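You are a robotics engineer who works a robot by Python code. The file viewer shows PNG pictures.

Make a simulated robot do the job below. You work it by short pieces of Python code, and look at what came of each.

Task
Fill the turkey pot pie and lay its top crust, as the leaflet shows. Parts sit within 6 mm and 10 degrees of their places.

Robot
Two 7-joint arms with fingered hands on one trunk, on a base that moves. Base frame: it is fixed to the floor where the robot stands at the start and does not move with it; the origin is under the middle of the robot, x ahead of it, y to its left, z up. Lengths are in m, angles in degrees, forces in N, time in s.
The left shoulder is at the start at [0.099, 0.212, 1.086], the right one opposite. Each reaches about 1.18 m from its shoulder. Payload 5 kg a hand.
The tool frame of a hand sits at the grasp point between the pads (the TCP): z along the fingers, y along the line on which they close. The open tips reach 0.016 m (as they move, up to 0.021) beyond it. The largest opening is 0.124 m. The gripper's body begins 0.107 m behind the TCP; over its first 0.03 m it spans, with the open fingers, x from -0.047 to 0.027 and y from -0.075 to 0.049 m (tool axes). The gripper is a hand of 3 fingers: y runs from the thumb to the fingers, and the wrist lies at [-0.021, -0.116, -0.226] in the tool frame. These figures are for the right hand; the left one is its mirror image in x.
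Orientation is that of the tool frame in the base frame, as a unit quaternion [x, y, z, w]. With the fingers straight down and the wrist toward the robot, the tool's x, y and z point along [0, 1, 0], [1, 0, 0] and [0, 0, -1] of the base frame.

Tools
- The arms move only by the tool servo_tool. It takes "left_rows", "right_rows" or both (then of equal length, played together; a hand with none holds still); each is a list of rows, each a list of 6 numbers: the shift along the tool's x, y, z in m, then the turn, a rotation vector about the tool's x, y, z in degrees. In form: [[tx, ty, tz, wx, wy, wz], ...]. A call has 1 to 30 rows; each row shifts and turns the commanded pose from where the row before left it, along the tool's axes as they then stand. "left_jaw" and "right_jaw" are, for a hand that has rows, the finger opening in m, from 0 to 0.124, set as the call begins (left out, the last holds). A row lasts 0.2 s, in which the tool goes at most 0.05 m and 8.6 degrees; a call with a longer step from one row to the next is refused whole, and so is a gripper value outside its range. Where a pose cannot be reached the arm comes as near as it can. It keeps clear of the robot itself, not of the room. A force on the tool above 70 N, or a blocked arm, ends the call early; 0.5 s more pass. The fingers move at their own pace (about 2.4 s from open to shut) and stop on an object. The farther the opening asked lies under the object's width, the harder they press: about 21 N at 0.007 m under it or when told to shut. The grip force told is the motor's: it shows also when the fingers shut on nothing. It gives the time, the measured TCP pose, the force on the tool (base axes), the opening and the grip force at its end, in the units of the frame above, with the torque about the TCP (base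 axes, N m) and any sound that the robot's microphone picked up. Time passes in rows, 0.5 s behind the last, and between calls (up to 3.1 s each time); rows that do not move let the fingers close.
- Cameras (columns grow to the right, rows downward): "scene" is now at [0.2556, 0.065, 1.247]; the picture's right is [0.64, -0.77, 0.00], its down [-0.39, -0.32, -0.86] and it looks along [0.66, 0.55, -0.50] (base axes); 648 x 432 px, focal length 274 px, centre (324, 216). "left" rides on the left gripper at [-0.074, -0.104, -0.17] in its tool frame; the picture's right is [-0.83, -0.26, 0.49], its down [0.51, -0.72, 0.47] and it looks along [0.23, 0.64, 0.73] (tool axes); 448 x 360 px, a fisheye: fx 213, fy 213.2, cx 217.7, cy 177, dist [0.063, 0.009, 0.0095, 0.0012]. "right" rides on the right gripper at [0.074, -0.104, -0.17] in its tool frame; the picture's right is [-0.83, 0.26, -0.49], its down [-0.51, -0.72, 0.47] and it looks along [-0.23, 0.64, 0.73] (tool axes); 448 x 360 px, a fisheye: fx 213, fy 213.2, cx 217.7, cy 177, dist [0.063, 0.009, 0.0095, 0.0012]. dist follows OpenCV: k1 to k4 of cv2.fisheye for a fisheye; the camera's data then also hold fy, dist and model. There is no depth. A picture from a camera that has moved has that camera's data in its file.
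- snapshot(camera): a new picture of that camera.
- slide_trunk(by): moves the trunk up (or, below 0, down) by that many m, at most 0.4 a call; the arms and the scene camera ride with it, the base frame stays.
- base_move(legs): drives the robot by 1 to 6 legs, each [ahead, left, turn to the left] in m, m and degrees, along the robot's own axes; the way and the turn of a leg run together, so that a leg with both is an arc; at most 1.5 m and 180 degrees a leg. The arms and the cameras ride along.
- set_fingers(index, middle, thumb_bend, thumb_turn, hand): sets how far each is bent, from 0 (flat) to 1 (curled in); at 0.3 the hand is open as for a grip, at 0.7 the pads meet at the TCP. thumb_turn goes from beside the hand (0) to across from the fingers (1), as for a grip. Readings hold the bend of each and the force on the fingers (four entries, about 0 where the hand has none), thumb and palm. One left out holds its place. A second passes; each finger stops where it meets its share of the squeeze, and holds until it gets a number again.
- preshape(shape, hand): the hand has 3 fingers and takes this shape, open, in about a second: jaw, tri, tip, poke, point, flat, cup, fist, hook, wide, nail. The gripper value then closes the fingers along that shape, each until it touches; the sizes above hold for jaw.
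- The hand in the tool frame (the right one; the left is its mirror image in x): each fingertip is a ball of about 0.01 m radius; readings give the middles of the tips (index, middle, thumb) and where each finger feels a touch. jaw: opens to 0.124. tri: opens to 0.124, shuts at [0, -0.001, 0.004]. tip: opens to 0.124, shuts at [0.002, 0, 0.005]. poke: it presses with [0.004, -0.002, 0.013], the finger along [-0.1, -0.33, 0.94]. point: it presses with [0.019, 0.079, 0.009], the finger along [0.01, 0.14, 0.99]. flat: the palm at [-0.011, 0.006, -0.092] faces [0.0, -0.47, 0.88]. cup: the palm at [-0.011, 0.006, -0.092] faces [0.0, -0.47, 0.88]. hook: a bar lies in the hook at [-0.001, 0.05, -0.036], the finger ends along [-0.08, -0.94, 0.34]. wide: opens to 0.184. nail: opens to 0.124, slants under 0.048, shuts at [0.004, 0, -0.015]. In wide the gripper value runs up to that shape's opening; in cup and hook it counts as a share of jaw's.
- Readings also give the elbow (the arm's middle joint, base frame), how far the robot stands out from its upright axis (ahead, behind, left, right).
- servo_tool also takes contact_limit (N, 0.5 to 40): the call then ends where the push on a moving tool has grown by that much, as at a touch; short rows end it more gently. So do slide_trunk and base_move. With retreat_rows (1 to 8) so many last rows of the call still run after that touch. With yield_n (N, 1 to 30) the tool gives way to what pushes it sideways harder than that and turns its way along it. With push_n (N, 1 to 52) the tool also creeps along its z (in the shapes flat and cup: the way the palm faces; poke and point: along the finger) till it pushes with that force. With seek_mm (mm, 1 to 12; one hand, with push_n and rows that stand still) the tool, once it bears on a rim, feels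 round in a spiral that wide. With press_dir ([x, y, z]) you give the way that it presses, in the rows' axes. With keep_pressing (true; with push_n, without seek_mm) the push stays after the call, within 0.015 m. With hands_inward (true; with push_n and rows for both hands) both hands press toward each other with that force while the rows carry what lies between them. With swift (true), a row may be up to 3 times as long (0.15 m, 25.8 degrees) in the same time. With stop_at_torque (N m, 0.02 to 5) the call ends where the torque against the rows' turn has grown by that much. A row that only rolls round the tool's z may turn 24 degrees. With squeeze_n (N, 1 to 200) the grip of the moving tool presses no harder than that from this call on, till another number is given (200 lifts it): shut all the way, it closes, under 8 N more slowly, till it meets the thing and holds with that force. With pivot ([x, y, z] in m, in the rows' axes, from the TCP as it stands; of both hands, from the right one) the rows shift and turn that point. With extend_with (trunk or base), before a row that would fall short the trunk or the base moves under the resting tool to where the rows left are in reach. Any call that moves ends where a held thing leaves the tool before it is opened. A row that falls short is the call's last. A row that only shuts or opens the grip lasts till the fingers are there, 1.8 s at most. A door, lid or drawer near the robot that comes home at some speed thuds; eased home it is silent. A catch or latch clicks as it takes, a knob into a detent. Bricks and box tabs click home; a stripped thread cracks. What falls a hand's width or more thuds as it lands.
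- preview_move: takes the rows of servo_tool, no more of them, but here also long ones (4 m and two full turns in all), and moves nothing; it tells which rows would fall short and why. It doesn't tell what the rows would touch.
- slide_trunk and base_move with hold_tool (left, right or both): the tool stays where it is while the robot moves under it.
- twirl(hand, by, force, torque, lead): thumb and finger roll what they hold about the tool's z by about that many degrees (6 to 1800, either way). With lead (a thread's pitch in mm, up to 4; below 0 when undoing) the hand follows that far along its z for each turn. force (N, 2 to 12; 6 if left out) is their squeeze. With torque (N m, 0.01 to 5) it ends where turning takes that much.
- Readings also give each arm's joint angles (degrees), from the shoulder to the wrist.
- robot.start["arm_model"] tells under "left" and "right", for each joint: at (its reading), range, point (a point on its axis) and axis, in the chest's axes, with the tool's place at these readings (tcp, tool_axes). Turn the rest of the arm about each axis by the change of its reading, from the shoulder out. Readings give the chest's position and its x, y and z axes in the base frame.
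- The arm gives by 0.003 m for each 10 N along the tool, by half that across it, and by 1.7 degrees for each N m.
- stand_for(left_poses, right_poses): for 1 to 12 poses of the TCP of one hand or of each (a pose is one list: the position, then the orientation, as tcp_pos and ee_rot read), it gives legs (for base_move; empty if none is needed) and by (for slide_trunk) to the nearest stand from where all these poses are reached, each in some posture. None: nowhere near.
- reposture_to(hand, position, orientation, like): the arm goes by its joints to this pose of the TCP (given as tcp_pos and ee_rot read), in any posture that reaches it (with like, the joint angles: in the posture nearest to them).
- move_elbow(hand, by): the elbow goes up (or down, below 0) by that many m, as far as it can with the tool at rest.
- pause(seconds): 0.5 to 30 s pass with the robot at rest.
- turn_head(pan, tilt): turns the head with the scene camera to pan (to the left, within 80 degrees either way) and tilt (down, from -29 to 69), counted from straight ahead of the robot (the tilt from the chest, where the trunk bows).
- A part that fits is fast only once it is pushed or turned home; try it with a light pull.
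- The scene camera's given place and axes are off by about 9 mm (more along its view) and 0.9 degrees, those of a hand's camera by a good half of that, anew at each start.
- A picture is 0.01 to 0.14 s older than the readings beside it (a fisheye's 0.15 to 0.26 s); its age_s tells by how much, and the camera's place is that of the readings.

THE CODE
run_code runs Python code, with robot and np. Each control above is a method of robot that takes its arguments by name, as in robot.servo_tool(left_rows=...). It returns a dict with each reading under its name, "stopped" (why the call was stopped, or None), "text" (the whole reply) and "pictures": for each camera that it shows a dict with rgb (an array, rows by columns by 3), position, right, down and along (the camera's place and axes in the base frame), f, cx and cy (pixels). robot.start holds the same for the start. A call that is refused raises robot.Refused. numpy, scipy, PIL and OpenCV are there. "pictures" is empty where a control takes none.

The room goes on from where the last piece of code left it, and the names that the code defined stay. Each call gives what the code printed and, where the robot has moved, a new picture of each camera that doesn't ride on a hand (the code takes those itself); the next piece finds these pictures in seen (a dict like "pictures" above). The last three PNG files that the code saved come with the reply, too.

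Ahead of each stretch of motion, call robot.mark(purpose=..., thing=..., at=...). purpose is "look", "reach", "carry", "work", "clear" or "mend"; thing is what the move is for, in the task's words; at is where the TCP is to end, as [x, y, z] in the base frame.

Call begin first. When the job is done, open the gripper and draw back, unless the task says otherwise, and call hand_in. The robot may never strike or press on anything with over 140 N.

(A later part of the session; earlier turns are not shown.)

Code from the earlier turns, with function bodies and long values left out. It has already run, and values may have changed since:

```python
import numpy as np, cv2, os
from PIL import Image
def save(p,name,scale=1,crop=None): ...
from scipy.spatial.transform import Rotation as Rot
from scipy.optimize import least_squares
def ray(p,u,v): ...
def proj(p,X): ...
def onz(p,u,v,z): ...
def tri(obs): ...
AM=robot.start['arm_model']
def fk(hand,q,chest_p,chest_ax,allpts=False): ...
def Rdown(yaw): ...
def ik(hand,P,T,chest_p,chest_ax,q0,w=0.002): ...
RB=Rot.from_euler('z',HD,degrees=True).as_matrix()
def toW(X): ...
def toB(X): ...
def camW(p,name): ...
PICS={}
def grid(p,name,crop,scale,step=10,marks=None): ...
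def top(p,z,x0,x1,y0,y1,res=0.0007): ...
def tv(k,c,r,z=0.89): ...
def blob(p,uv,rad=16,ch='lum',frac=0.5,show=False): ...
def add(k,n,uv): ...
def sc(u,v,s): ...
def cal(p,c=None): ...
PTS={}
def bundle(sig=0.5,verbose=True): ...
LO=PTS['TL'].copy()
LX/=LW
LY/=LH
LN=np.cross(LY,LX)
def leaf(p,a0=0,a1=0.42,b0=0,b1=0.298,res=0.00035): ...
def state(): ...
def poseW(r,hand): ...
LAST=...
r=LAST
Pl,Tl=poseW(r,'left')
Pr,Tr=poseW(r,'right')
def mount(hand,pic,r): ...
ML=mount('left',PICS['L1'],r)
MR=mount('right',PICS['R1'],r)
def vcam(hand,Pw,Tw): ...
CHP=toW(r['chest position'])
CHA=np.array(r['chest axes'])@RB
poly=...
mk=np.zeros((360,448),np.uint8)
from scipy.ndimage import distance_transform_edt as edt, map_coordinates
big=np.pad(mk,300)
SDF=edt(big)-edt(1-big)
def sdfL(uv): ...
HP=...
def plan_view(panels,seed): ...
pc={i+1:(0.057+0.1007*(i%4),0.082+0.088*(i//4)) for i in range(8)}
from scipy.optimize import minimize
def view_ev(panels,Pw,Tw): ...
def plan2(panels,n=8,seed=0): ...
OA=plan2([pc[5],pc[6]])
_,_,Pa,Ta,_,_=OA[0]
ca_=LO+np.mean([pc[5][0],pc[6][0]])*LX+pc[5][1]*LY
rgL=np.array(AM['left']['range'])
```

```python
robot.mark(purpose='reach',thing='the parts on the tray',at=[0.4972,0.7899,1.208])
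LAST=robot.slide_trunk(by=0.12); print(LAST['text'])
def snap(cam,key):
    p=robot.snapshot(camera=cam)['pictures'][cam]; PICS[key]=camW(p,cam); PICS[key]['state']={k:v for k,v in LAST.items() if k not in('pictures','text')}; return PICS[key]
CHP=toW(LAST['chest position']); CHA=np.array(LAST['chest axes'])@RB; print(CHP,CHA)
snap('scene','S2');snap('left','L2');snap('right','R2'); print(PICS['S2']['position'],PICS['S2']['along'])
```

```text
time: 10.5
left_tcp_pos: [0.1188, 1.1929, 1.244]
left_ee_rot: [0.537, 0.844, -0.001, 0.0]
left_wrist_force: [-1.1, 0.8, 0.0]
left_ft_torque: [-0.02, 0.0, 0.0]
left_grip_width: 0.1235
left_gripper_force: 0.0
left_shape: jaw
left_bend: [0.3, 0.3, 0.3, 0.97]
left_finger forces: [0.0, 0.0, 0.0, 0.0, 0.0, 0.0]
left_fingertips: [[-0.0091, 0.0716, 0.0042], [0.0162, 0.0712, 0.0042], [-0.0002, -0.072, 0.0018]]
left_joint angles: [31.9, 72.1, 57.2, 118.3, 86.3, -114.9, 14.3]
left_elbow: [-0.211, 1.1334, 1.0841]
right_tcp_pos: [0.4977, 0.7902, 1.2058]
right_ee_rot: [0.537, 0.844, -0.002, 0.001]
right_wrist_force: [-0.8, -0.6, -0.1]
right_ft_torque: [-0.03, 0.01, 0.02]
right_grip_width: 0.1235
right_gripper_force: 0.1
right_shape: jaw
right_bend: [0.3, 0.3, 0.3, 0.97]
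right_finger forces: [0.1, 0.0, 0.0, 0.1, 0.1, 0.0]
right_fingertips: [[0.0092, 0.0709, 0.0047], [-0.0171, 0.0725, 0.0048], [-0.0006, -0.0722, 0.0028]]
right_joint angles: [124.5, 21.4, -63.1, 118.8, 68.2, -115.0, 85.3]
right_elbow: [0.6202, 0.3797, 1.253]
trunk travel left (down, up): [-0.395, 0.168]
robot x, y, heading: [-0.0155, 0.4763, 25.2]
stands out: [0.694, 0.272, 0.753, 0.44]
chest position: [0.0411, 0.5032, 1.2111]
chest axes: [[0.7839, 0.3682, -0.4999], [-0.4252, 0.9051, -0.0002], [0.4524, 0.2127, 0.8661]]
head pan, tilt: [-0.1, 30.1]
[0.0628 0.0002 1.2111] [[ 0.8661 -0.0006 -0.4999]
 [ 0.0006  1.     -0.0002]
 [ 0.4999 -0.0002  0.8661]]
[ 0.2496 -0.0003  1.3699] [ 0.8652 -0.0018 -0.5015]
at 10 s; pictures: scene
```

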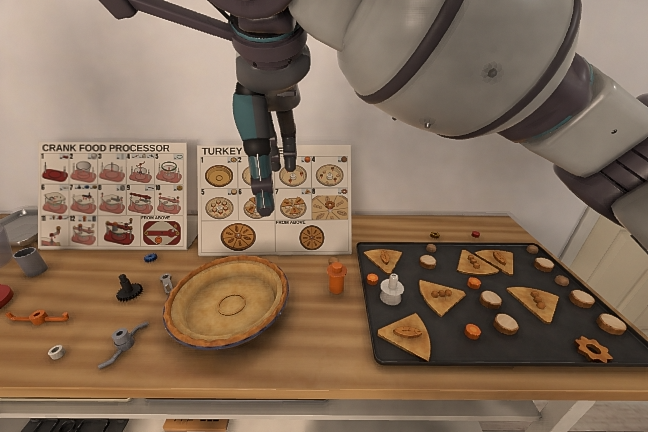

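```python
for k in ('S2','R2'):
    for n in ('T1','T2','T3','T4','T5','T6'):
        uv=proj(cal(PICS[k]),PTS[n])[0]
        if k=='S2': 
            b=blob(PICS[k],uv,rad=12,ch='b',frac=0.55); print(k,n,b-uv); add(k,n,b)
bundle(verbose=False)
ML=mount('left',PICS['L2'],LAST); MR=mount('right',PICS['R2'],LAST)
def obst_clear(X):
    # clearance of points to the things on the table
    X=np.atleast_2d(X)
    d_table=np.hypot(np.maximum(0.47-X[:,0],0),np.maximum(X[:,2]-0.882,0))
    d_dish=np.hypot(np.maximum(np.hypot(X[:,0]-.66,X[:,1]-.195)-.125,0),np.maximum(X[:,2]-0.94,0))
    d_push=np.hypot(np.maximum(np.hypot(X[:,0]-.74,X[:,1]+.03)-.03,0),np.maximum(X[:,2]-0.96,0))
    d_gear=np.hypot(np.maximum(np.hypot(X[:,0]-.68,X[:,1]-.44)-.03,0),np.maximum(X[:,2]-0.94,0))
    return np.min([d_table,d_dish,d_push,d_gear],0)
for spin in (-120,-100,-90,-80,-60):
    Rs=Rot.from_rotvec(LN*np.radians(spin)).as_matrix(); Tw=Rs@Ta
    print(spin,Tw.T.round(2).tolist(),'turn',np.degrees(Rot.from_matrix(Tw@Tl.T).magnitude()).round())
    for c2 in ([0.107,0.17],[0.31,0.082],[0.31,0.17]):
        c=LO+c2[0]*LX+c2[1]*LY; Pw=c+Rs@(Pa-ca_)
        q1,e=ik('left',Pw,Tw,CHP,CHA,np.array([94,48,-44,102,-70,48,11.]))
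        J=fk('left',q1,CHP,CHA,True)[2]; fa=np.linspace(J[3],J[5],8)
        cam=vcam('left',Pw,Tw)
        vis={k:(round(float(view_ev([pc[k]],Pw,Tw)[0].min())),round(float(view_ev([pc[k]],Pw,Tw)[1][0]),1)) for k in pc if view_ev([pc[k]],Pw,Tw)[0].min()>-8}
        print('  ',Pw.round(3),cam['position'].round(3),q1.round(),'hand',obst_clear(HP@Tw.T+Pw).min().round(3),'forearm',obst_clear(fa).min().round(3),vis)
```

```text
S2 T1 [-0.1154 -0.0522]
S2 T2 [-0.1657 -0.2673]
S2 T3 [ 0.0166 -0.0383]
S2 T4 [-0.0685 -0.0757]
S2 T5 [ 0.0554 -0.0757]
S2 T6 [ 0.1702 -0.2521]
-120 [[-0.66, -0.5, 0.56], [-0.48, -0.29, -0.83], [0.57, -0.82, -0.04]] turn 165.0
   [0.826 0.091 1.   ] [0.825 0.302 1.053] [ 93.  50. -62.  96. -67.  54.  -7.] hand 0.0 forearm 0.169 {3: (13, 0.6), 4: (11, 0.4), 6: (73, 1.1), 7: (33, 0.6), 8: (13, 0.3), 'F': (20, 1.2), 'A': (25, 0.4)}
   [ 0.873 -0.112  1.076] [0.872 0.1   1.129] [104.  30. -67.  88. -78.  52.  10.] hand 0.065 forearm 0.186 {4: (71, 1.1), 8: (60, 0.9)}
   [ 0.828 -0.112  1.   ] [0.828 0.099 1.054] [ 97.  33. -68.  95. -83.  47.  12.] hand 0.003 forearm 0.14 {8: (71, 1.1), 'A': (13, 1.2)}
-100 [[-0.58, -0.41, 0.7], [-0.4, -0.6, -0.69], [0.71, -0.68, 0.19]] turn 179.0
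   [0.851 0.086 1.042] [0.812 0.301 1.031] [ 84.  48. -52.  98. -63.  41.  -4.] hand 0.02 forearm 0.145 {2: (10, 0.9), 3: (26, 0.5), 4: (11, 0.3), 6: (77, 1.1), 7: (40, 0.6), 8: (24, 0.3), 'A': (24, 0.4)}
   [ 0.898 -0.116  1.119] [0.859 0.098 1.107] [ 99.  30. -63.  90. -79.  35.  17.] hand 0.081 forearm 0.16 {4: (74, 1.1), 8: (27, 1.0)}
   [ 0.853 -0.117  1.043] [0.814 0.098 1.031] [ 93.  33. -66.  97. -84.  29.  19.] hand 0.001 forearm 0.116 {4: (9, 0.9), 8: (74, 1.1)}
-90 [[-0.55, -0.36, 0.76], [-0.34, -0.73, -0.59], [0.76, -0.58, 0.28]] turn 171.0
   [0.864 0.09  1.063] [0.806 0.296 1.02 ] [ 80.  47. -48.  99. -60.  34.  -3.] hand 0.031 forearm 0.132 {2: (29, 0.9), 3: (27, 0.5), 4: (23, 0.3), 6: (76, 1.1), 7: (35, 0.6), 8: (14, 0.3), 'A': (38, 0.4)}
   [ 0.91  -0.112  1.14 ] [0.853 0.094 1.097] [ 99.  30. -64.  91. -80.  25.  22.] hand 0.096 forearm 0.153 {4: (75, 1.1), 8: (3, 1.1)}
   [ 0.866 -0.113  1.064] [0.808 0.093 1.021] [ 93.  33. -67.  97. -86.  19.  24.] hand 0.012 forearm 0.11 {4: (28, 0.9), 8: (75, 1.1)}
-80 [[-0.52, -0.29, 0.8], [-0.27, -0.84, -0.47], [0.81, -0.46, 0.36]] turn 163.0
   [0.875 0.099 1.084] [0.8  0.29 1.01] [ 77.  46. -45.  99. -58.  27.  -3.] hand 0.045 forearm 0.118 {2: (48, 0.8), 3: (35, 0.5), 4: (19, 0.3), 6: (75, 1.2), 7: (36, 0.6), 8: (18, 0.3), 'A': (55, 0.5)}
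   [ 0.922 -0.104  1.16 ] [0.847 0.088 1.087] [ 99.  31. -66.  92. -83.  14.  29.] hand 0.114 forearm 0.155 {4: (75, 1.2)}
   [ 0.878 -0.104  1.084] [0.803 0.087 1.011] [ 88.  32. -61.  98. -96.  14.  34.] hand 0.032 forearm 0.087 {4: (47, 0.8), 8: (75, 1.2)}
-60 [[-0.49, -0.12, 0.86], [-0.11, -0.97, -0.2], [0.87, -0.19, 0.46]] turn 148.0
   [0.896 0.127 1.119] [0.791 0.272 0.994] [ 69.  40. -35. 101. -54.  14.  -4.] hand 0.061 forearm 0.086 {2: (52, 0.8), 3: (29, 0.5), 4: (17, 0.3), 6: (76, 1.2), 7: (55, 0.6), 8: (50, 0.4)}
   [ 0.943 -0.075  1.195] [0.838 0.07  1.07 ] [ 97.  30. -66.  93. -37.  -7. -11.] hand 0.154 forearm 0.138 {4: (73, 1.2)}
   [ 0.898 -0.076  1.119] [0.793 0.069 0.995] [ 87.  31. -62.  99. -45.  -8. -11.] hand 0.076 forearm 0.073 {4: (52, 0.8), 8: (73, 1.2)}
at 10 s; pictures: none, as the robot has not moved
```

```python
HP=np.array([[x,y,z] for x in(-.031,.037) for y,z in((-.03,.015),(.03,.015),(.06,-.04),(.06,-.09),(-.06,-.04),(-.075,-.107),(.05,-.14))]+[[-.074-.03,-.104+.02,-.17+.02],[-.074-.03,-.104-.02,-.17],[.021,-.116,-.226]])
def plan3(panels,T0s,wrot=0.1,Tref=None):
    out=[]
    for T0 in T0s:
        c=LO+np.mean([pc[k][0] for k in panels])*LX+np.mean([pc[k][1] for k in panels])*LY
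        P0=c-T0@(ML[0]+ML[1]@np.array([.05,-.1,.2]))
        un=lambda x:(P0+x[:3]*0.2,T0@Rot.from_rotvec(x[3:]).as_matrix())
        pp=[pc[k] for k in panels]
        def con(x):
            Pw,Tw=un(x); s,res,cl=view_ev(pp,Pw,Tw); H=HP@Tw.T+Pw
            return np.r_[(s-6)/200,((H-LO)@LN-0.03)*5,(obst_clear(H)-0.035)*5,(H[:,2]-0.93)*5]
        ob=lambda x:np.mean(1/np.maximum(view_ev(pp,*un(x))[1],.05)**2)+wrot*Rot.from_matrix(un(x)[1]@Tref.T).magnitude()**2
        rr=minimize(ob,np.zeros(6),constraints={'type':'ineq','fun':con},method='SLSQP',options=dict(maxiter=80,eps=1e-4))
        Pw,Tw=un(rr.x)
        if con(rr.x).min()>-.02:
            best=None
            for qs in (np.array(LAST['left_joint angles'],float),np.array([140,46,-101,96,95,-102,152.])):
                q,e=ik('left',Pw,Tw,CHP,CHA,qs); print('   ',q.round(),round(e,3))
            vis={k:(round(float(view_ev([pc[k]],Pw,Tw)[0].min())),round(float(view_ev([pc[k]],Pw,Tw)[1][0]),2)) for k in pc if view_ev([pc[k]],Pw,Tw)[0].min()>-8}
            print(round(rr.fun,2),Pw.round(3),Tw.T.round(2).tolist(),'turn',np.degrees(Rot.from_matrix(Tw@Tref.T).magnitude()).round(),vis); out.append((rr.fun,Pw,Tw))
    print(); return sorted(out,key=lambda o:o[0])
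T0s=[Rdown(-10),Rot.from_rotvec(LN*np.pi).as_matrix()@Ta]
O1=plan3([5,6],T0s,0.1,Tl); O2=plan3([3,4],T0s,0.1,Tl); O3=plan3([7,8],T0s,0.1,Tl)
```

```text
[119.  53. -91. 102.  52. -94.  80.] 0.0
    [122.  53. -95. 102.  53. -93.  81.] 0.0
0.74 [0.79  0.339 0.955] [[-0.57, 0.8, 0.19], [0.81, 0.58, -0.02], [-0.12, 0.15, -0.98]] turn 37.0 {5: (49, 1.06), 6: (6, 1.42), 'F': (68, 0.98)}
    [ -44.  147.   65.   73.  133. -110.  154.] 0.001
    [ 136.   33. -115.   73.  132. -110.  154.] 0.0
1.21 [0.736 0.185 1.012] [[-0.69, -0.44, 0.58], [-0.67, 0.7, -0.26], [-0.29, -0.57, -0.77]] turn 132.0 {5: (6, 1.28), 6: (6, 1.15), 'F': (62, 0.63)}

    [-55. 147.  90.  86.  88. -96. 102.] 0.347
    [ 132.   25. -102.   77.   96.  -96.   98.] 0.0
0.64 [0.807 0.073 1.011] [[-0.74, 0.65, 0.16], [0.51, 0.7, -0.49], [-0.44, -0.28, -0.86]] turn 59.0 {1: (36, 0.5), 2: (22, 0.76), 3: (6, 1.21), 4: (6, 1.59), 5: (7, 0.39), 6: (-2, 0.54), 7: (23, 0.74), 8: (63, 0.86), 'A': (38, 0.52)}
    [  95.   12.  -43.   80.   64. -115.  172.] 0.067
    [ 140.   20. -117.   81.  122.  -68.  172.] 0.001
0.95 [ 0.835 -0.044  1.003] [[-0.84, -0.52, 0.13], [-0.45, 0.55, -0.7], [0.29, -0.65, -0.7]] turn 129.0 {3: (6, 1.7), 4: (43, 1.36), 7: (50, 0.85), 8: (47, 0.76), 'A': (27, 0.51)}

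    [ -60.  147.   90.   97.   57. -106.   87.] 0.192
    [ 134.   27. -109.   93.   70.  -98.   92.] 0.0
0.77 [0.797 0.138 0.976] [[-0.53, 0.78, 0.33], [0.82, 0.57, -0.05], [-0.22, 0.24, -0.94]] turn 39.0 {1: (7, 0.46), 2: (23, 0.7), 7: (41, 1.01), 8: (6, 1.47), 'A': (65, 0.92)}
    [  77.   -8.  -14.   90.   31. -115.  172.] 0.202
    [ 154.   11. -141.   88.  154.  -35.  172.] 0.001
1.52 [ 0.836 -0.098  1.002] [[-0.67, -0.71, 0.24], [-0.52, 0.21, -0.83], [0.53, -0.68, -0.51]] turn 149.0 {4: (-3, 1.52), 7: (6, 1.24), 8: (71, 0.98), 'A': (58, 0.7)}
at 10 s; pictures: none, as the robot has not moved
```

```python
from scipy.spatial.transform import Slerp
from scipy.ndimage import gaussian_filter1d
def dense(wps,blend=0.03):
    # wps: list of (P,T,vmax) ; corners rounded
    Ps=[np.array(w[0],float) for w in wps]; Rs=Rot.from_matrix(np.array([w[1] for w in wps]))
    n=len(wps); L=[max(np.linalg.norm(Ps[i+1]-Ps[i]),1e-6) for i in range(n-1)]
    ts=np.linspace(0,n-1,(n-1)*200+1); i=np.minimum(ts.astype(int),n-2); f=ts-i
    P=np.array([Ps[a]+(Ps[a+1]-Ps[a])*b for a,b in zip(i,f)])
    for k in range(1,n-1):
        bl=wps[k][3] if len(wps[k])>3 else blend
        a=min(bl/L[k-1],0.5); b=min(bl/L[k],0.5)
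        m=(ts>=k-a)&(ts<=k+b)
        s=np.where(ts[m]<k,(ts[m]-(k-a))/a*0.5,0.5+(ts[m]-k)/b*0.5)[:,None]
        A=Ps[k]+(Ps[k-1]-Ps[k])*a; B=Ps[k]+(Ps[k+1]-Ps[k])*b
        P[m]=(1-s)**2*A+2*s*(1-s)*Ps[k]+s**2*B
    R=Slerp(np.arange(n),Rs)(ts); vm=np.array([wps[a+1][2] for a in i])
    return P,R,vm
def timed(wps,n=None,wmax=7.8,blend=0.03):
    P,R,vm=dense(wps,blend)
    dp=np.linalg.norm(np.diff(P,axis=0),axis=1); da=np.degrees((R[:-1].inv()*R[1:]).magnitude())
    ds=np.maximum(np.maximum(dp/0.046,da/wmax),1e-7)
    lim=np.minimum(1,ds/np.maximum(dp/vm[1:],1e-9)); acc=0.35
    v=np.r_[0.1,lim]; v[-1]=min(v[-1],0.08)
    for k in range(1,len(v)): v[k]=min(v[k],np.sqrt(v[k-1]**2+2*acc*ds[k-1]))
    for k in range(len(v)-2,-1,-1): v[k]=min(v[k],np.sqrt(v[k+1]**2+2*acc*ds[k]))
    t=np.r_[0,np.cumsum(ds/((v[1:]+v[:-1])/2))]
    N=max(int(np.ceil(t[-1])),n or 1)
    idx=np.interp(np.linspace(0,t[-1],N+1),t,np.arange(len(t)))
    Pq=np.stack([np.interp(idx,np.arange(len(t)),P[:,j]) for j in range(3)],1)
    Rq=Slerp(np.arange(len(t)),R)(idx)
    return Pq,Rq.as_matrix()
def torows(Pq,Tq):
    return [[*map(float,Tq[k].T@(Pq[k+1]-Pq[k])),*map(float,np.degrees(Rot.from_matrix(Tq[k].T@Tq[k+1]).as_rotvec()))] for k in range(len(Pq)-1)]
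def rows_for(hand,wps,n=None,**kw):
    P0,T0=poseW(LAST,hand)
    Pq,Tq=timed([(P0,T0,0.046)]+list(wps),n,**kw)
    return torows(Pq,Tq),Pq,Tq
def brief(r,hand):
    Pw,Tw=poseW(r,hand)
    print(hand,'t',r['time'],'stop',r['stopped'],'P',Pw.round(4),'yaw %.1f'%np.degrees(np.arctan2(Tw[1,1],Tw[0,1])),'z',Tw[:,2].round(3),'F',(np.array(r[hand+'_wrist_force'])@RB).round(1),'w',r[hand+'_grip_width'],'gf',r[hand+'_gripper_force'],'q',r[hand+'_joint angles'])
    extra=[l for l in r['text'].split('\n') if not l.startswith(('time','left_','right_','trunk','robot x','stands','chest','head'))]
    if extra: print(extra)
_,P1,T1=O1[0]; _,P2,T2=O2[0]
Pl,Tl=poseW(LAST,'left')
lr,Pq,Tq=rows_for('left',[(P1+np.array([-0.05,0.03,0.10]),T1,0.046,0.06),(P1,T1,0.025)])
print(len(lr),min(obst_clear(HP@T.T+p).min() for p,T in zip(Pq,Tq)),min(((HP@T.T+p-LO)@LN).min() for p,T in zip(Pq,Tq)))
rr_,_,_=rows_for('right',[(np.array([0.685,-0.155,1.06]),Rdown(55),0.046)],n=len(lr))
pv=robot.preview_move(left_rows=lr,right_rows=rr_); print(pv['text'])
Pq2,Tq2=timed([(P1,T1,.04),(np.array([0.785,0.22,1.03]),Slerp([0,1],Rot.from_matrix([T1,T2]))(0.5).as_matrix(),0.04,0.08),(P2,T2,0.03)])
print(len(Pq2),min(obst_clear(HP@T.T+p).min() for p,T in zip(Pq2,Tq2)),min(((HP@T.T+p-LO)@LN).min() for p,T in zip(Pq2,Tq2)))
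print(robot.preview_move(left_rows=(lr+torows(Pq2,Tq2))[:30])['text'], len(lr)+len(Pq2)-1)
```

```text
16 0.033561449470710485 0.030000026802850164
every row is in reach
left fingertips at the last pose, as now bent (base frame): [[0.597, 1.177, 0.948], [0.575, 1.189, 0.952], [0.52, 1.057, 0.954]]
right fingertips at the last pose, as now bent (base frame): [[0.673, 0.7, 1.058], [0.698, 0.697, 1.057], [0.657, 0.558, 1.059]]
12 0.02256369733951747 0.02999999996773895
left hand would fall short: row 24, 25, 26, 27 (row 24: joint 2 at its end (1 is at the shoulder); short by 0.015 m and 1.0 degrees; another posture of the arm reaches the last pose; with extend_with the robot looks for a place from which the rows are in reach)
left fingertips at the last pose, as now bent (base frame): [[0.703, 0.942, 0.971], [0.679, 0.949, 0.974], [0.672, 0.823, 1.045]] 27
at 10 s; pictures: scene
```

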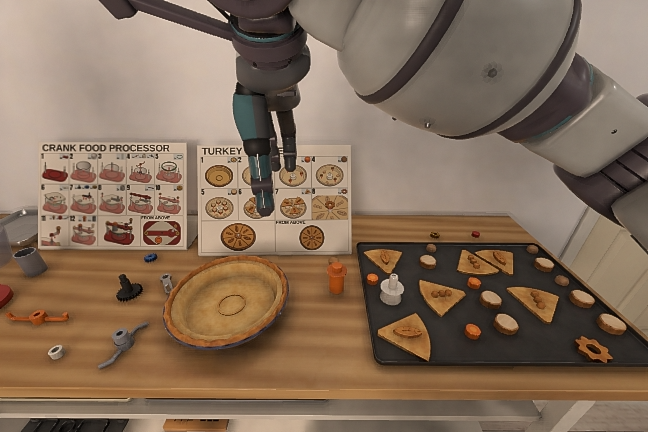

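```python
def plan4(panels,q0,Tref,wrot=0.1,mg=7):
    pp=[pc[k] for k in panels]
    un=lambda x:fk('left',x*60,CHP,CHA)
    def con(x):
        Pw,Tw=un(x); s,res,cl=view_ev(pp,Pw,Tw); H=HP@Tw.T+Pw
        return np.r_[(s-6)/200,((H-LO)@LN-0.03)*5,(obst_clear(H)-0.035)*5,(H[:,2]-0.93)*5]
    ob=lambda x:np.mean(1/np.maximum(view_ev(pp,*un(x))[1],.05)**2)+wrot*Rot.from_matrix(un(x)[1]@Tref.T).magnitude()**2
    rr=minimize(ob,np.clip(q0,rgL[:,0]+mg,rgL[:,1]-mg)/60,bounds=[((a+mg)/60,(b-mg)/60) for a,b in rgL],constraints={'type':'ineq','fun':con},method='SLSQP',options=dict(maxiter=150,eps=1e-4))
    Pw,Tw=un(rr.x)
    vis={k:(round(float(view_ev([pc[k]],Pw,Tw)[0].min())),round(float(view_ev([pc[k]],Pw,Tw)[1][0]),2)) for k in pc if view_ev([pc[k]],Pw,Tw)[0].min()>-8}
    print(round(rr.fun,2),con(rr.x).min().round(3),(rr.x*60).round(),Pw.round(3),Tw.T.round(2).tolist(),vis)
    return Pw,Tw
cands=[plan4([3,4],np.array(q,float),T1) for q in ([-55,140,90,86,88,-96,102],[-18,137,66,104,93,-78,86],[-30,135,70,80,110,-100,110])]
for P2,T2 in cands:
    Pq2,Tq2=timed([(P1,T1,.04),(np.array([0.785,0.25,1.035]),Slerp([0,1],Rot.from_matrix([T1,T2]))(0.5).as_matrix(),0.04,0.08),(P2,T2,0.03)])
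    print(len(Pq2),min(obst_clear(HP@T.T+p).min() for p,T in zip(Pq2,Tq2)),min(((HP@T.T+p-LO)@LN).min() for p,T in zip(Pq2,Tq2)))
    print(robot.preview_move(left_rows=(lr+torows(Pq2,Tq2))[:30])['text'][:250], len(lr)+len(Pq2)-1)
```

```text
0.75 -0.0 [-57. 140.  90.  98.  69. -86.  95.] [0.809 0.127 0.988] [[-0.57, 0.82, -0.12], [0.81, 0.53, -0.24], [-0.13, -0.23, -0.96]] {1: (32, 0.64), 2: (30, 0.89), 3: (9, 1.15), 4: (6, 1.19), 7: (34, 0.89), 8: (42, 0.91), 'A': (67, 0.68)}
0.74 -0.001 [-57. 140.  90.  98.  69. -86.  99.] [0.811 0.124 0.989] [[-0.62, 0.77, -0.15], [0.78, 0.58, -0.25], [-0.1, -0.27, -0.96]] {1: (35, 0.64), 2: (27, 0.9), 3: (15, 1.16), 4: (6, 1.2), 7: (34, 0.89), 8: (39, 0.9), 'A': (69, 0.67)}
0.74 -0.001 [-58. 140.  90.  99.  68. -86. 100.] [0.811 0.124 0.988] [[-0.62, 0.77, -0.15], [0.78, 0.58, -0.24], [-0.1, -0.27, -0.96]] {1: (35, 0.64), 2: (27, 0.9), 3: (15, 1.16), 4: (6, 1.2), 7: (34, 0.89), 8: (39, 0.91), 'A': (68, 0.67)}
10 0.02850383388181937 0.029997389434467583
every row is in reach
left fingertips at the last pose, as now bent (base frame): [[0.707, 0.988, 0.969], [0.685, 1.0, 0.965], [0.626, 0.875, 1.004]] 25
10 0.028772188632572762 0.030000026802850164
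every row is in reach
left fingertips at the last pose, as now bent (base frame): [[0.707, 0.99, 0.969], [0.684, 1.0, 0.964], [0.633, 0.872, 1.005]] 25
10 0.028769464440273267 0.029998390333826886
every row is in reach
left fingertips at the last pose, as now bent (base frame): [[0.707, 0.99, 0.969], [0.684, 1.0, 0.964], [0.634, 0.871, 1.004]] 25
at 10 s; pictures: scene
```

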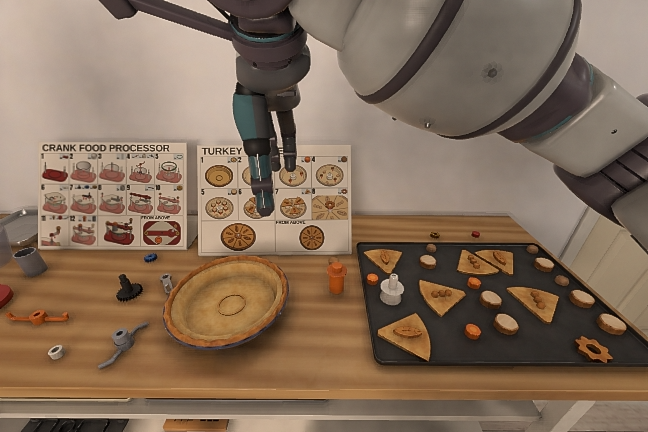

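```python
P2,T2=cands[1]
robot.mark(purpose='look',thing='the leaflet',at=toB(P1).tolist())
LAST=robot.servo_tool(left_rows=lr,right_rows=rr_,left_jaw=0.004,right_jaw=0.07)
brief(LAST,'left');brief(LAST,'right')
snap('left','L3');snap('right','R3');snap('scene','S3')
save(PICS['L3'],'a.png',2.5); save(PICS['R3'],'b.png',2.5)
Image.fromarray(leaf(cal(PICS['L3']),0,0.22,0.03,0.298,0.00022)).save('c.png')
```

```text
left t 14.2 stop None P [0.7894 0.3383 0.9547] yaw 35.4 z [-0.123  0.147 -0.981] F [-1.   0.5 -0.1] w 0.0229 gf 0.1 q [-28.5, 137.5, 42.8, 102.3, 69.8, -71.8, 93.0]
["left joints allow a turn about the tool's z of: [180.0, -70.0]", "right joints allow a turn about the tool's z of: [180.0, -170.0]"]
right t 14.2 stop None P [ 0.6841 -0.154   1.0622] yaw 55.3 z [ 0.005  0.004 -1.   ] F [-0.2  1.   0. ] w 0.0693 gf 0.1 q [108.9, 56.4, -65.4, 113.6, 90.0, -69.1, 0.7]
["left joints allow a turn about the tool's z of: [180.0, -70.0]", "right joints allow a turn about the tool's z of: [180.0, -170.0]"]
at 15 s; pictures: scene, a.png, b.png, c.png
```

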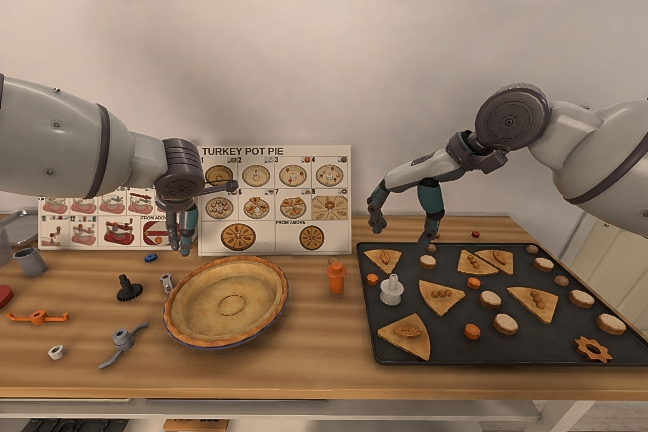

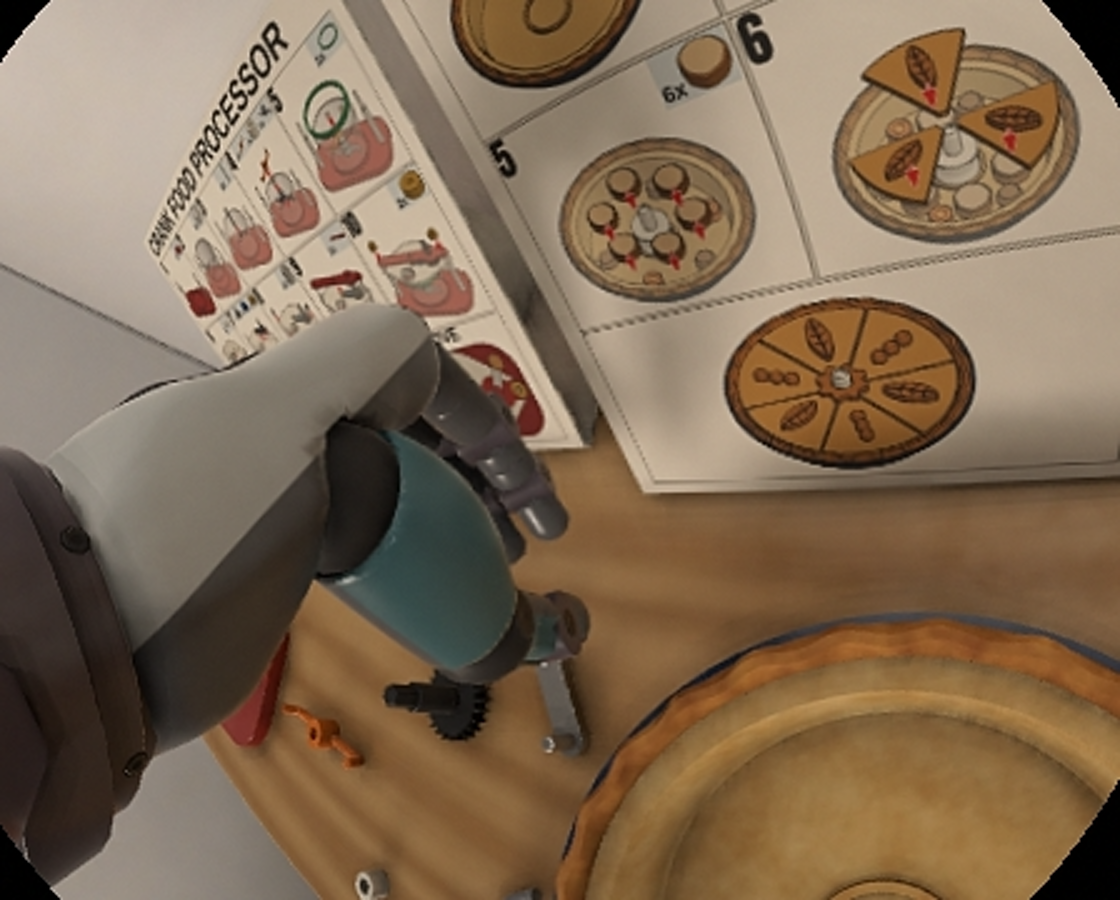

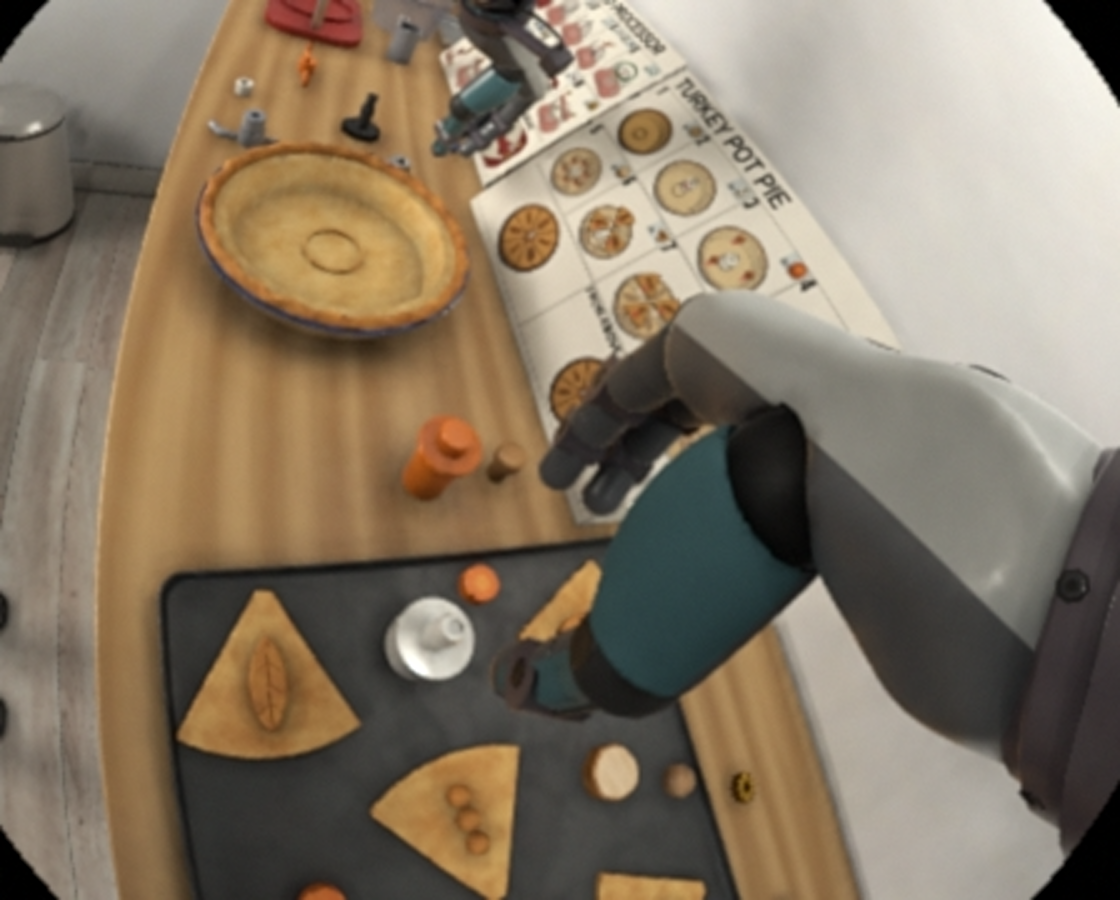

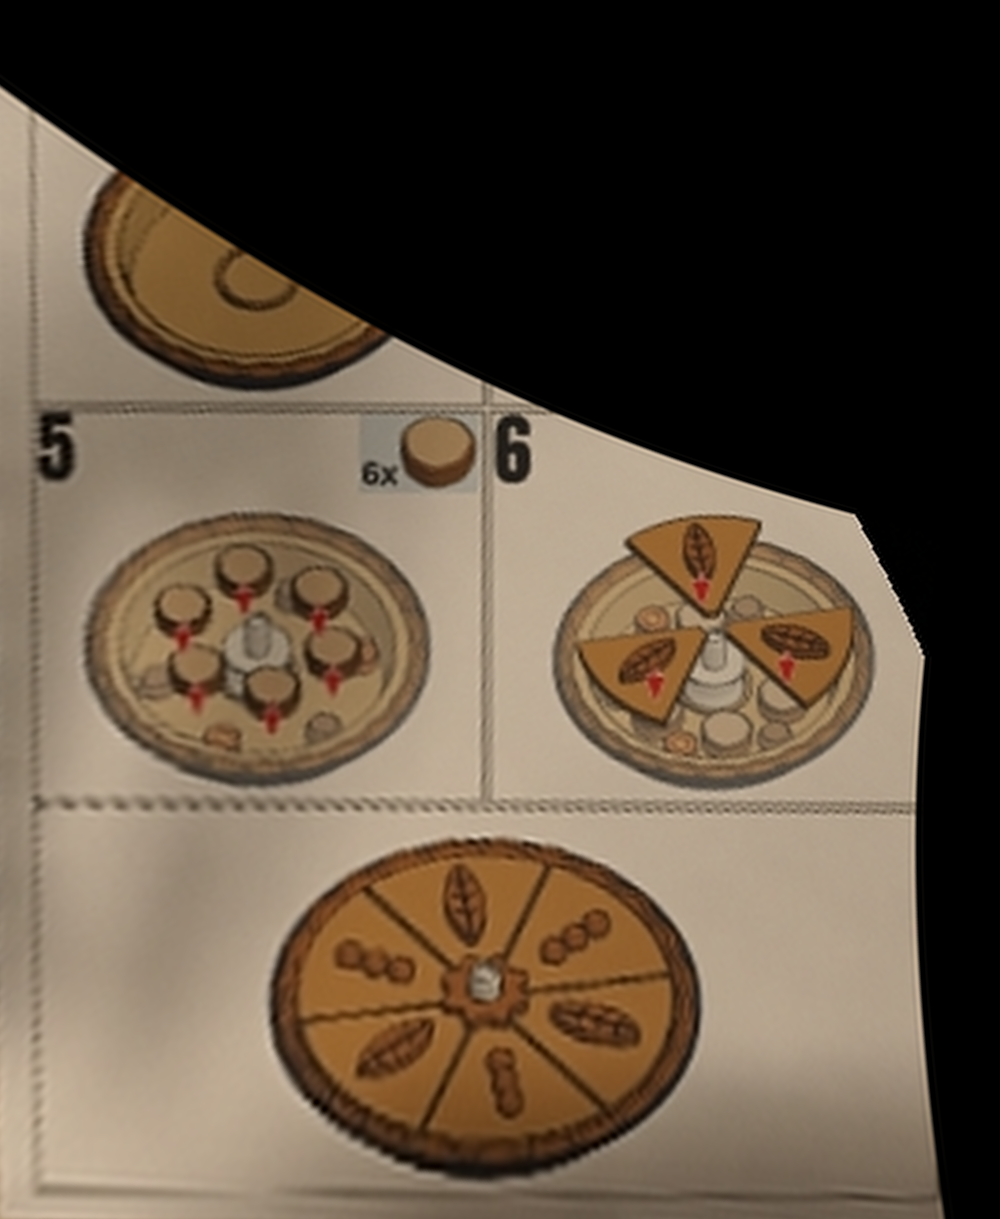

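```python
def snapavg(cam,key,n=4):
    p=snap(cam,key); acc=p['rgb'].astype(np.float32)
    for i in range(n-1): acc+=robot.snapshot(camera=cam)['pictures'][cam]['rgb']
    p['rgb']=np.clip(acc/n+0.5,0,255).astype(np.uint8); return p
snapavg('left','L3',6)
lr,Pq,Tq=rows_for('left',[(np.array([0.785,0.25,1.04]),Slerp([0,1],Rot.from_matrix([T1,T2]))(0.5).as_matrix(),0.04,0.08),(P2,T2,0.03)])
pv=robot.preview_move(left_rows=lr); print(pv['text'][:200])
if pv['text'].startswith('every'):
    robot.mark(purpose='look',thing='the leaflet',at=toB(P2).tolist())
    LAST=robot.servo_tool(left_rows=lr); brief(LAST,'left')
    snapavg('left','L4',6); snap('right','R4')
    save(PICS['L4'],'a.png',2.5)
    Image.fromarray(leaf(cal(PICS['L4']),0.10,0.42,0.02,0.298,0.00025)).save('c.png')
```

```text
every row is in reach
left fingertips at the last pose, as now bent (base frame): [[0.679, 0.941, 0.983], [0.658, 0.95, 0.98], [0.658, 0.918, 0.99]]
left t 17.2 stop None P [0.8118 0.1245 0.9887] yaw 36.6 z [-0.109 -0.268 -0.957] F [0.2 0.6 1. ] w 0.0036 gf 0.0 q [-37.8, 143.9, 62.9, 98.0, 81.7, -69.9, 103.4]
["left joints allow a turn about the tool's z of: [150.0, -20.0]"]
at 17 s; pictures: scene, a.png, c.png
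```

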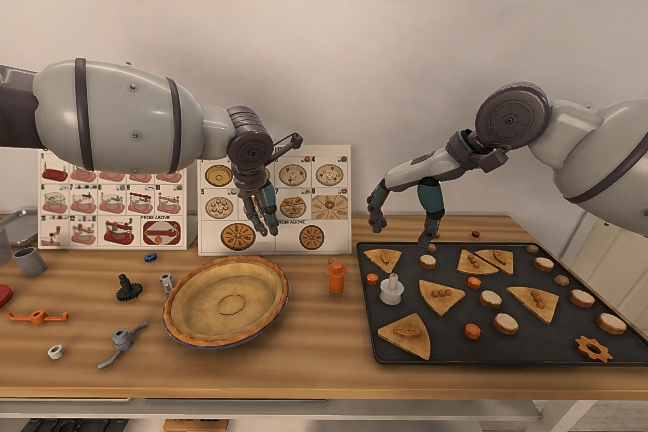

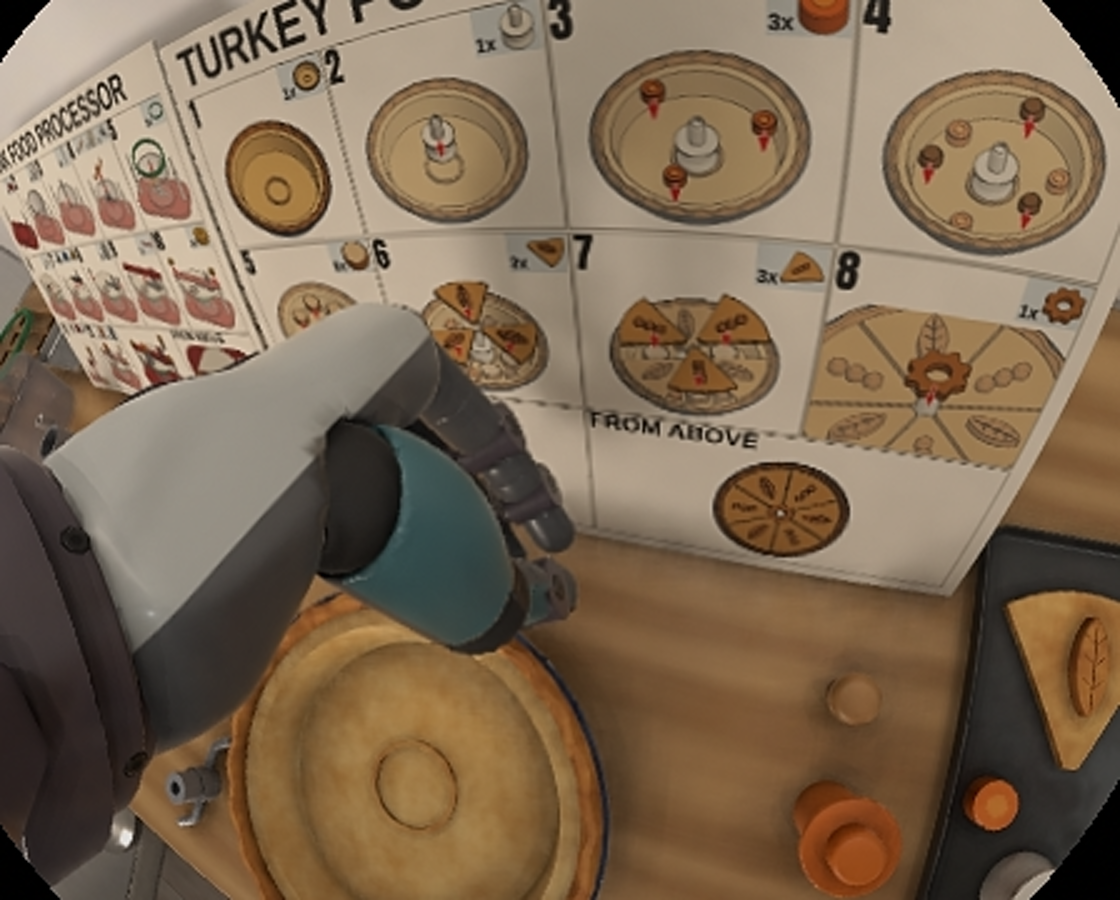

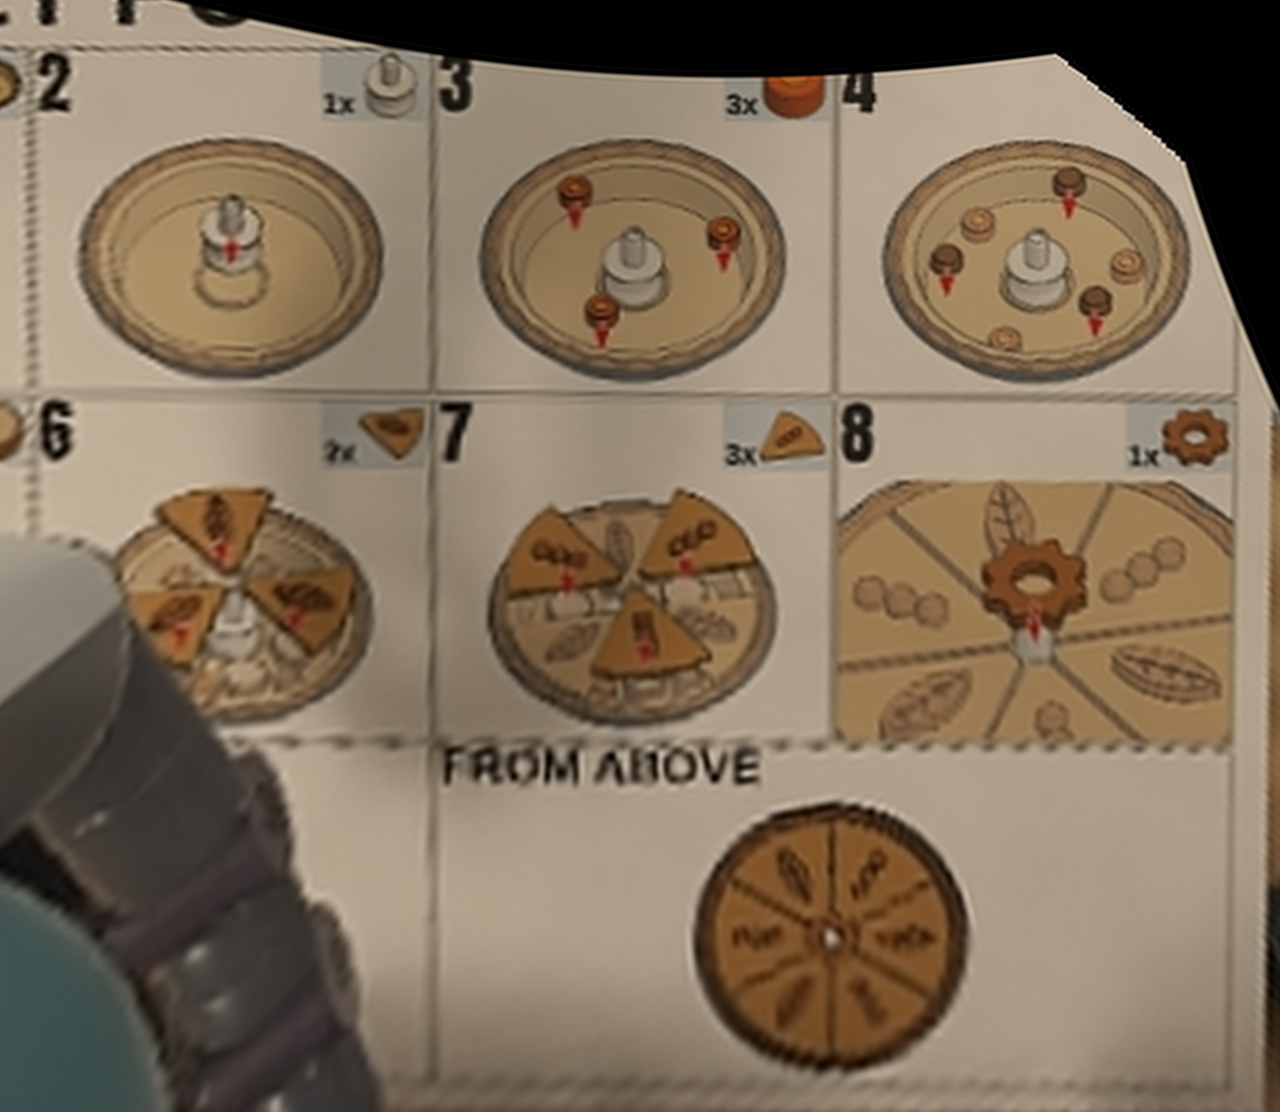

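```python
def panel(k,key,half=0.045,res=0.0001):
    a,b=pc[k]; return leaf(cal(PICS[key]),a-half,a+half-1e-9,b-half,b+half-1e-9,res)
def gain(im,g=1.35): return np.clip(im.astype(float)*g,0,255).astype(np.uint8)
Image.fromarray(gain(np.hstack([panel(3,'L4'),panel(4,'L4')]))).save('a.png')
Image.fromarray(gain(np.hstack([panel(5,'L3'),panel(6,'L3')]))).save('b.png')
Image.fromarray(gain(np.hstack([panel(8,'L4'),panel('F','L3')]))).save('c.png')
```

```text
at 17 s; pictures: a.png, b.png, c.png
```

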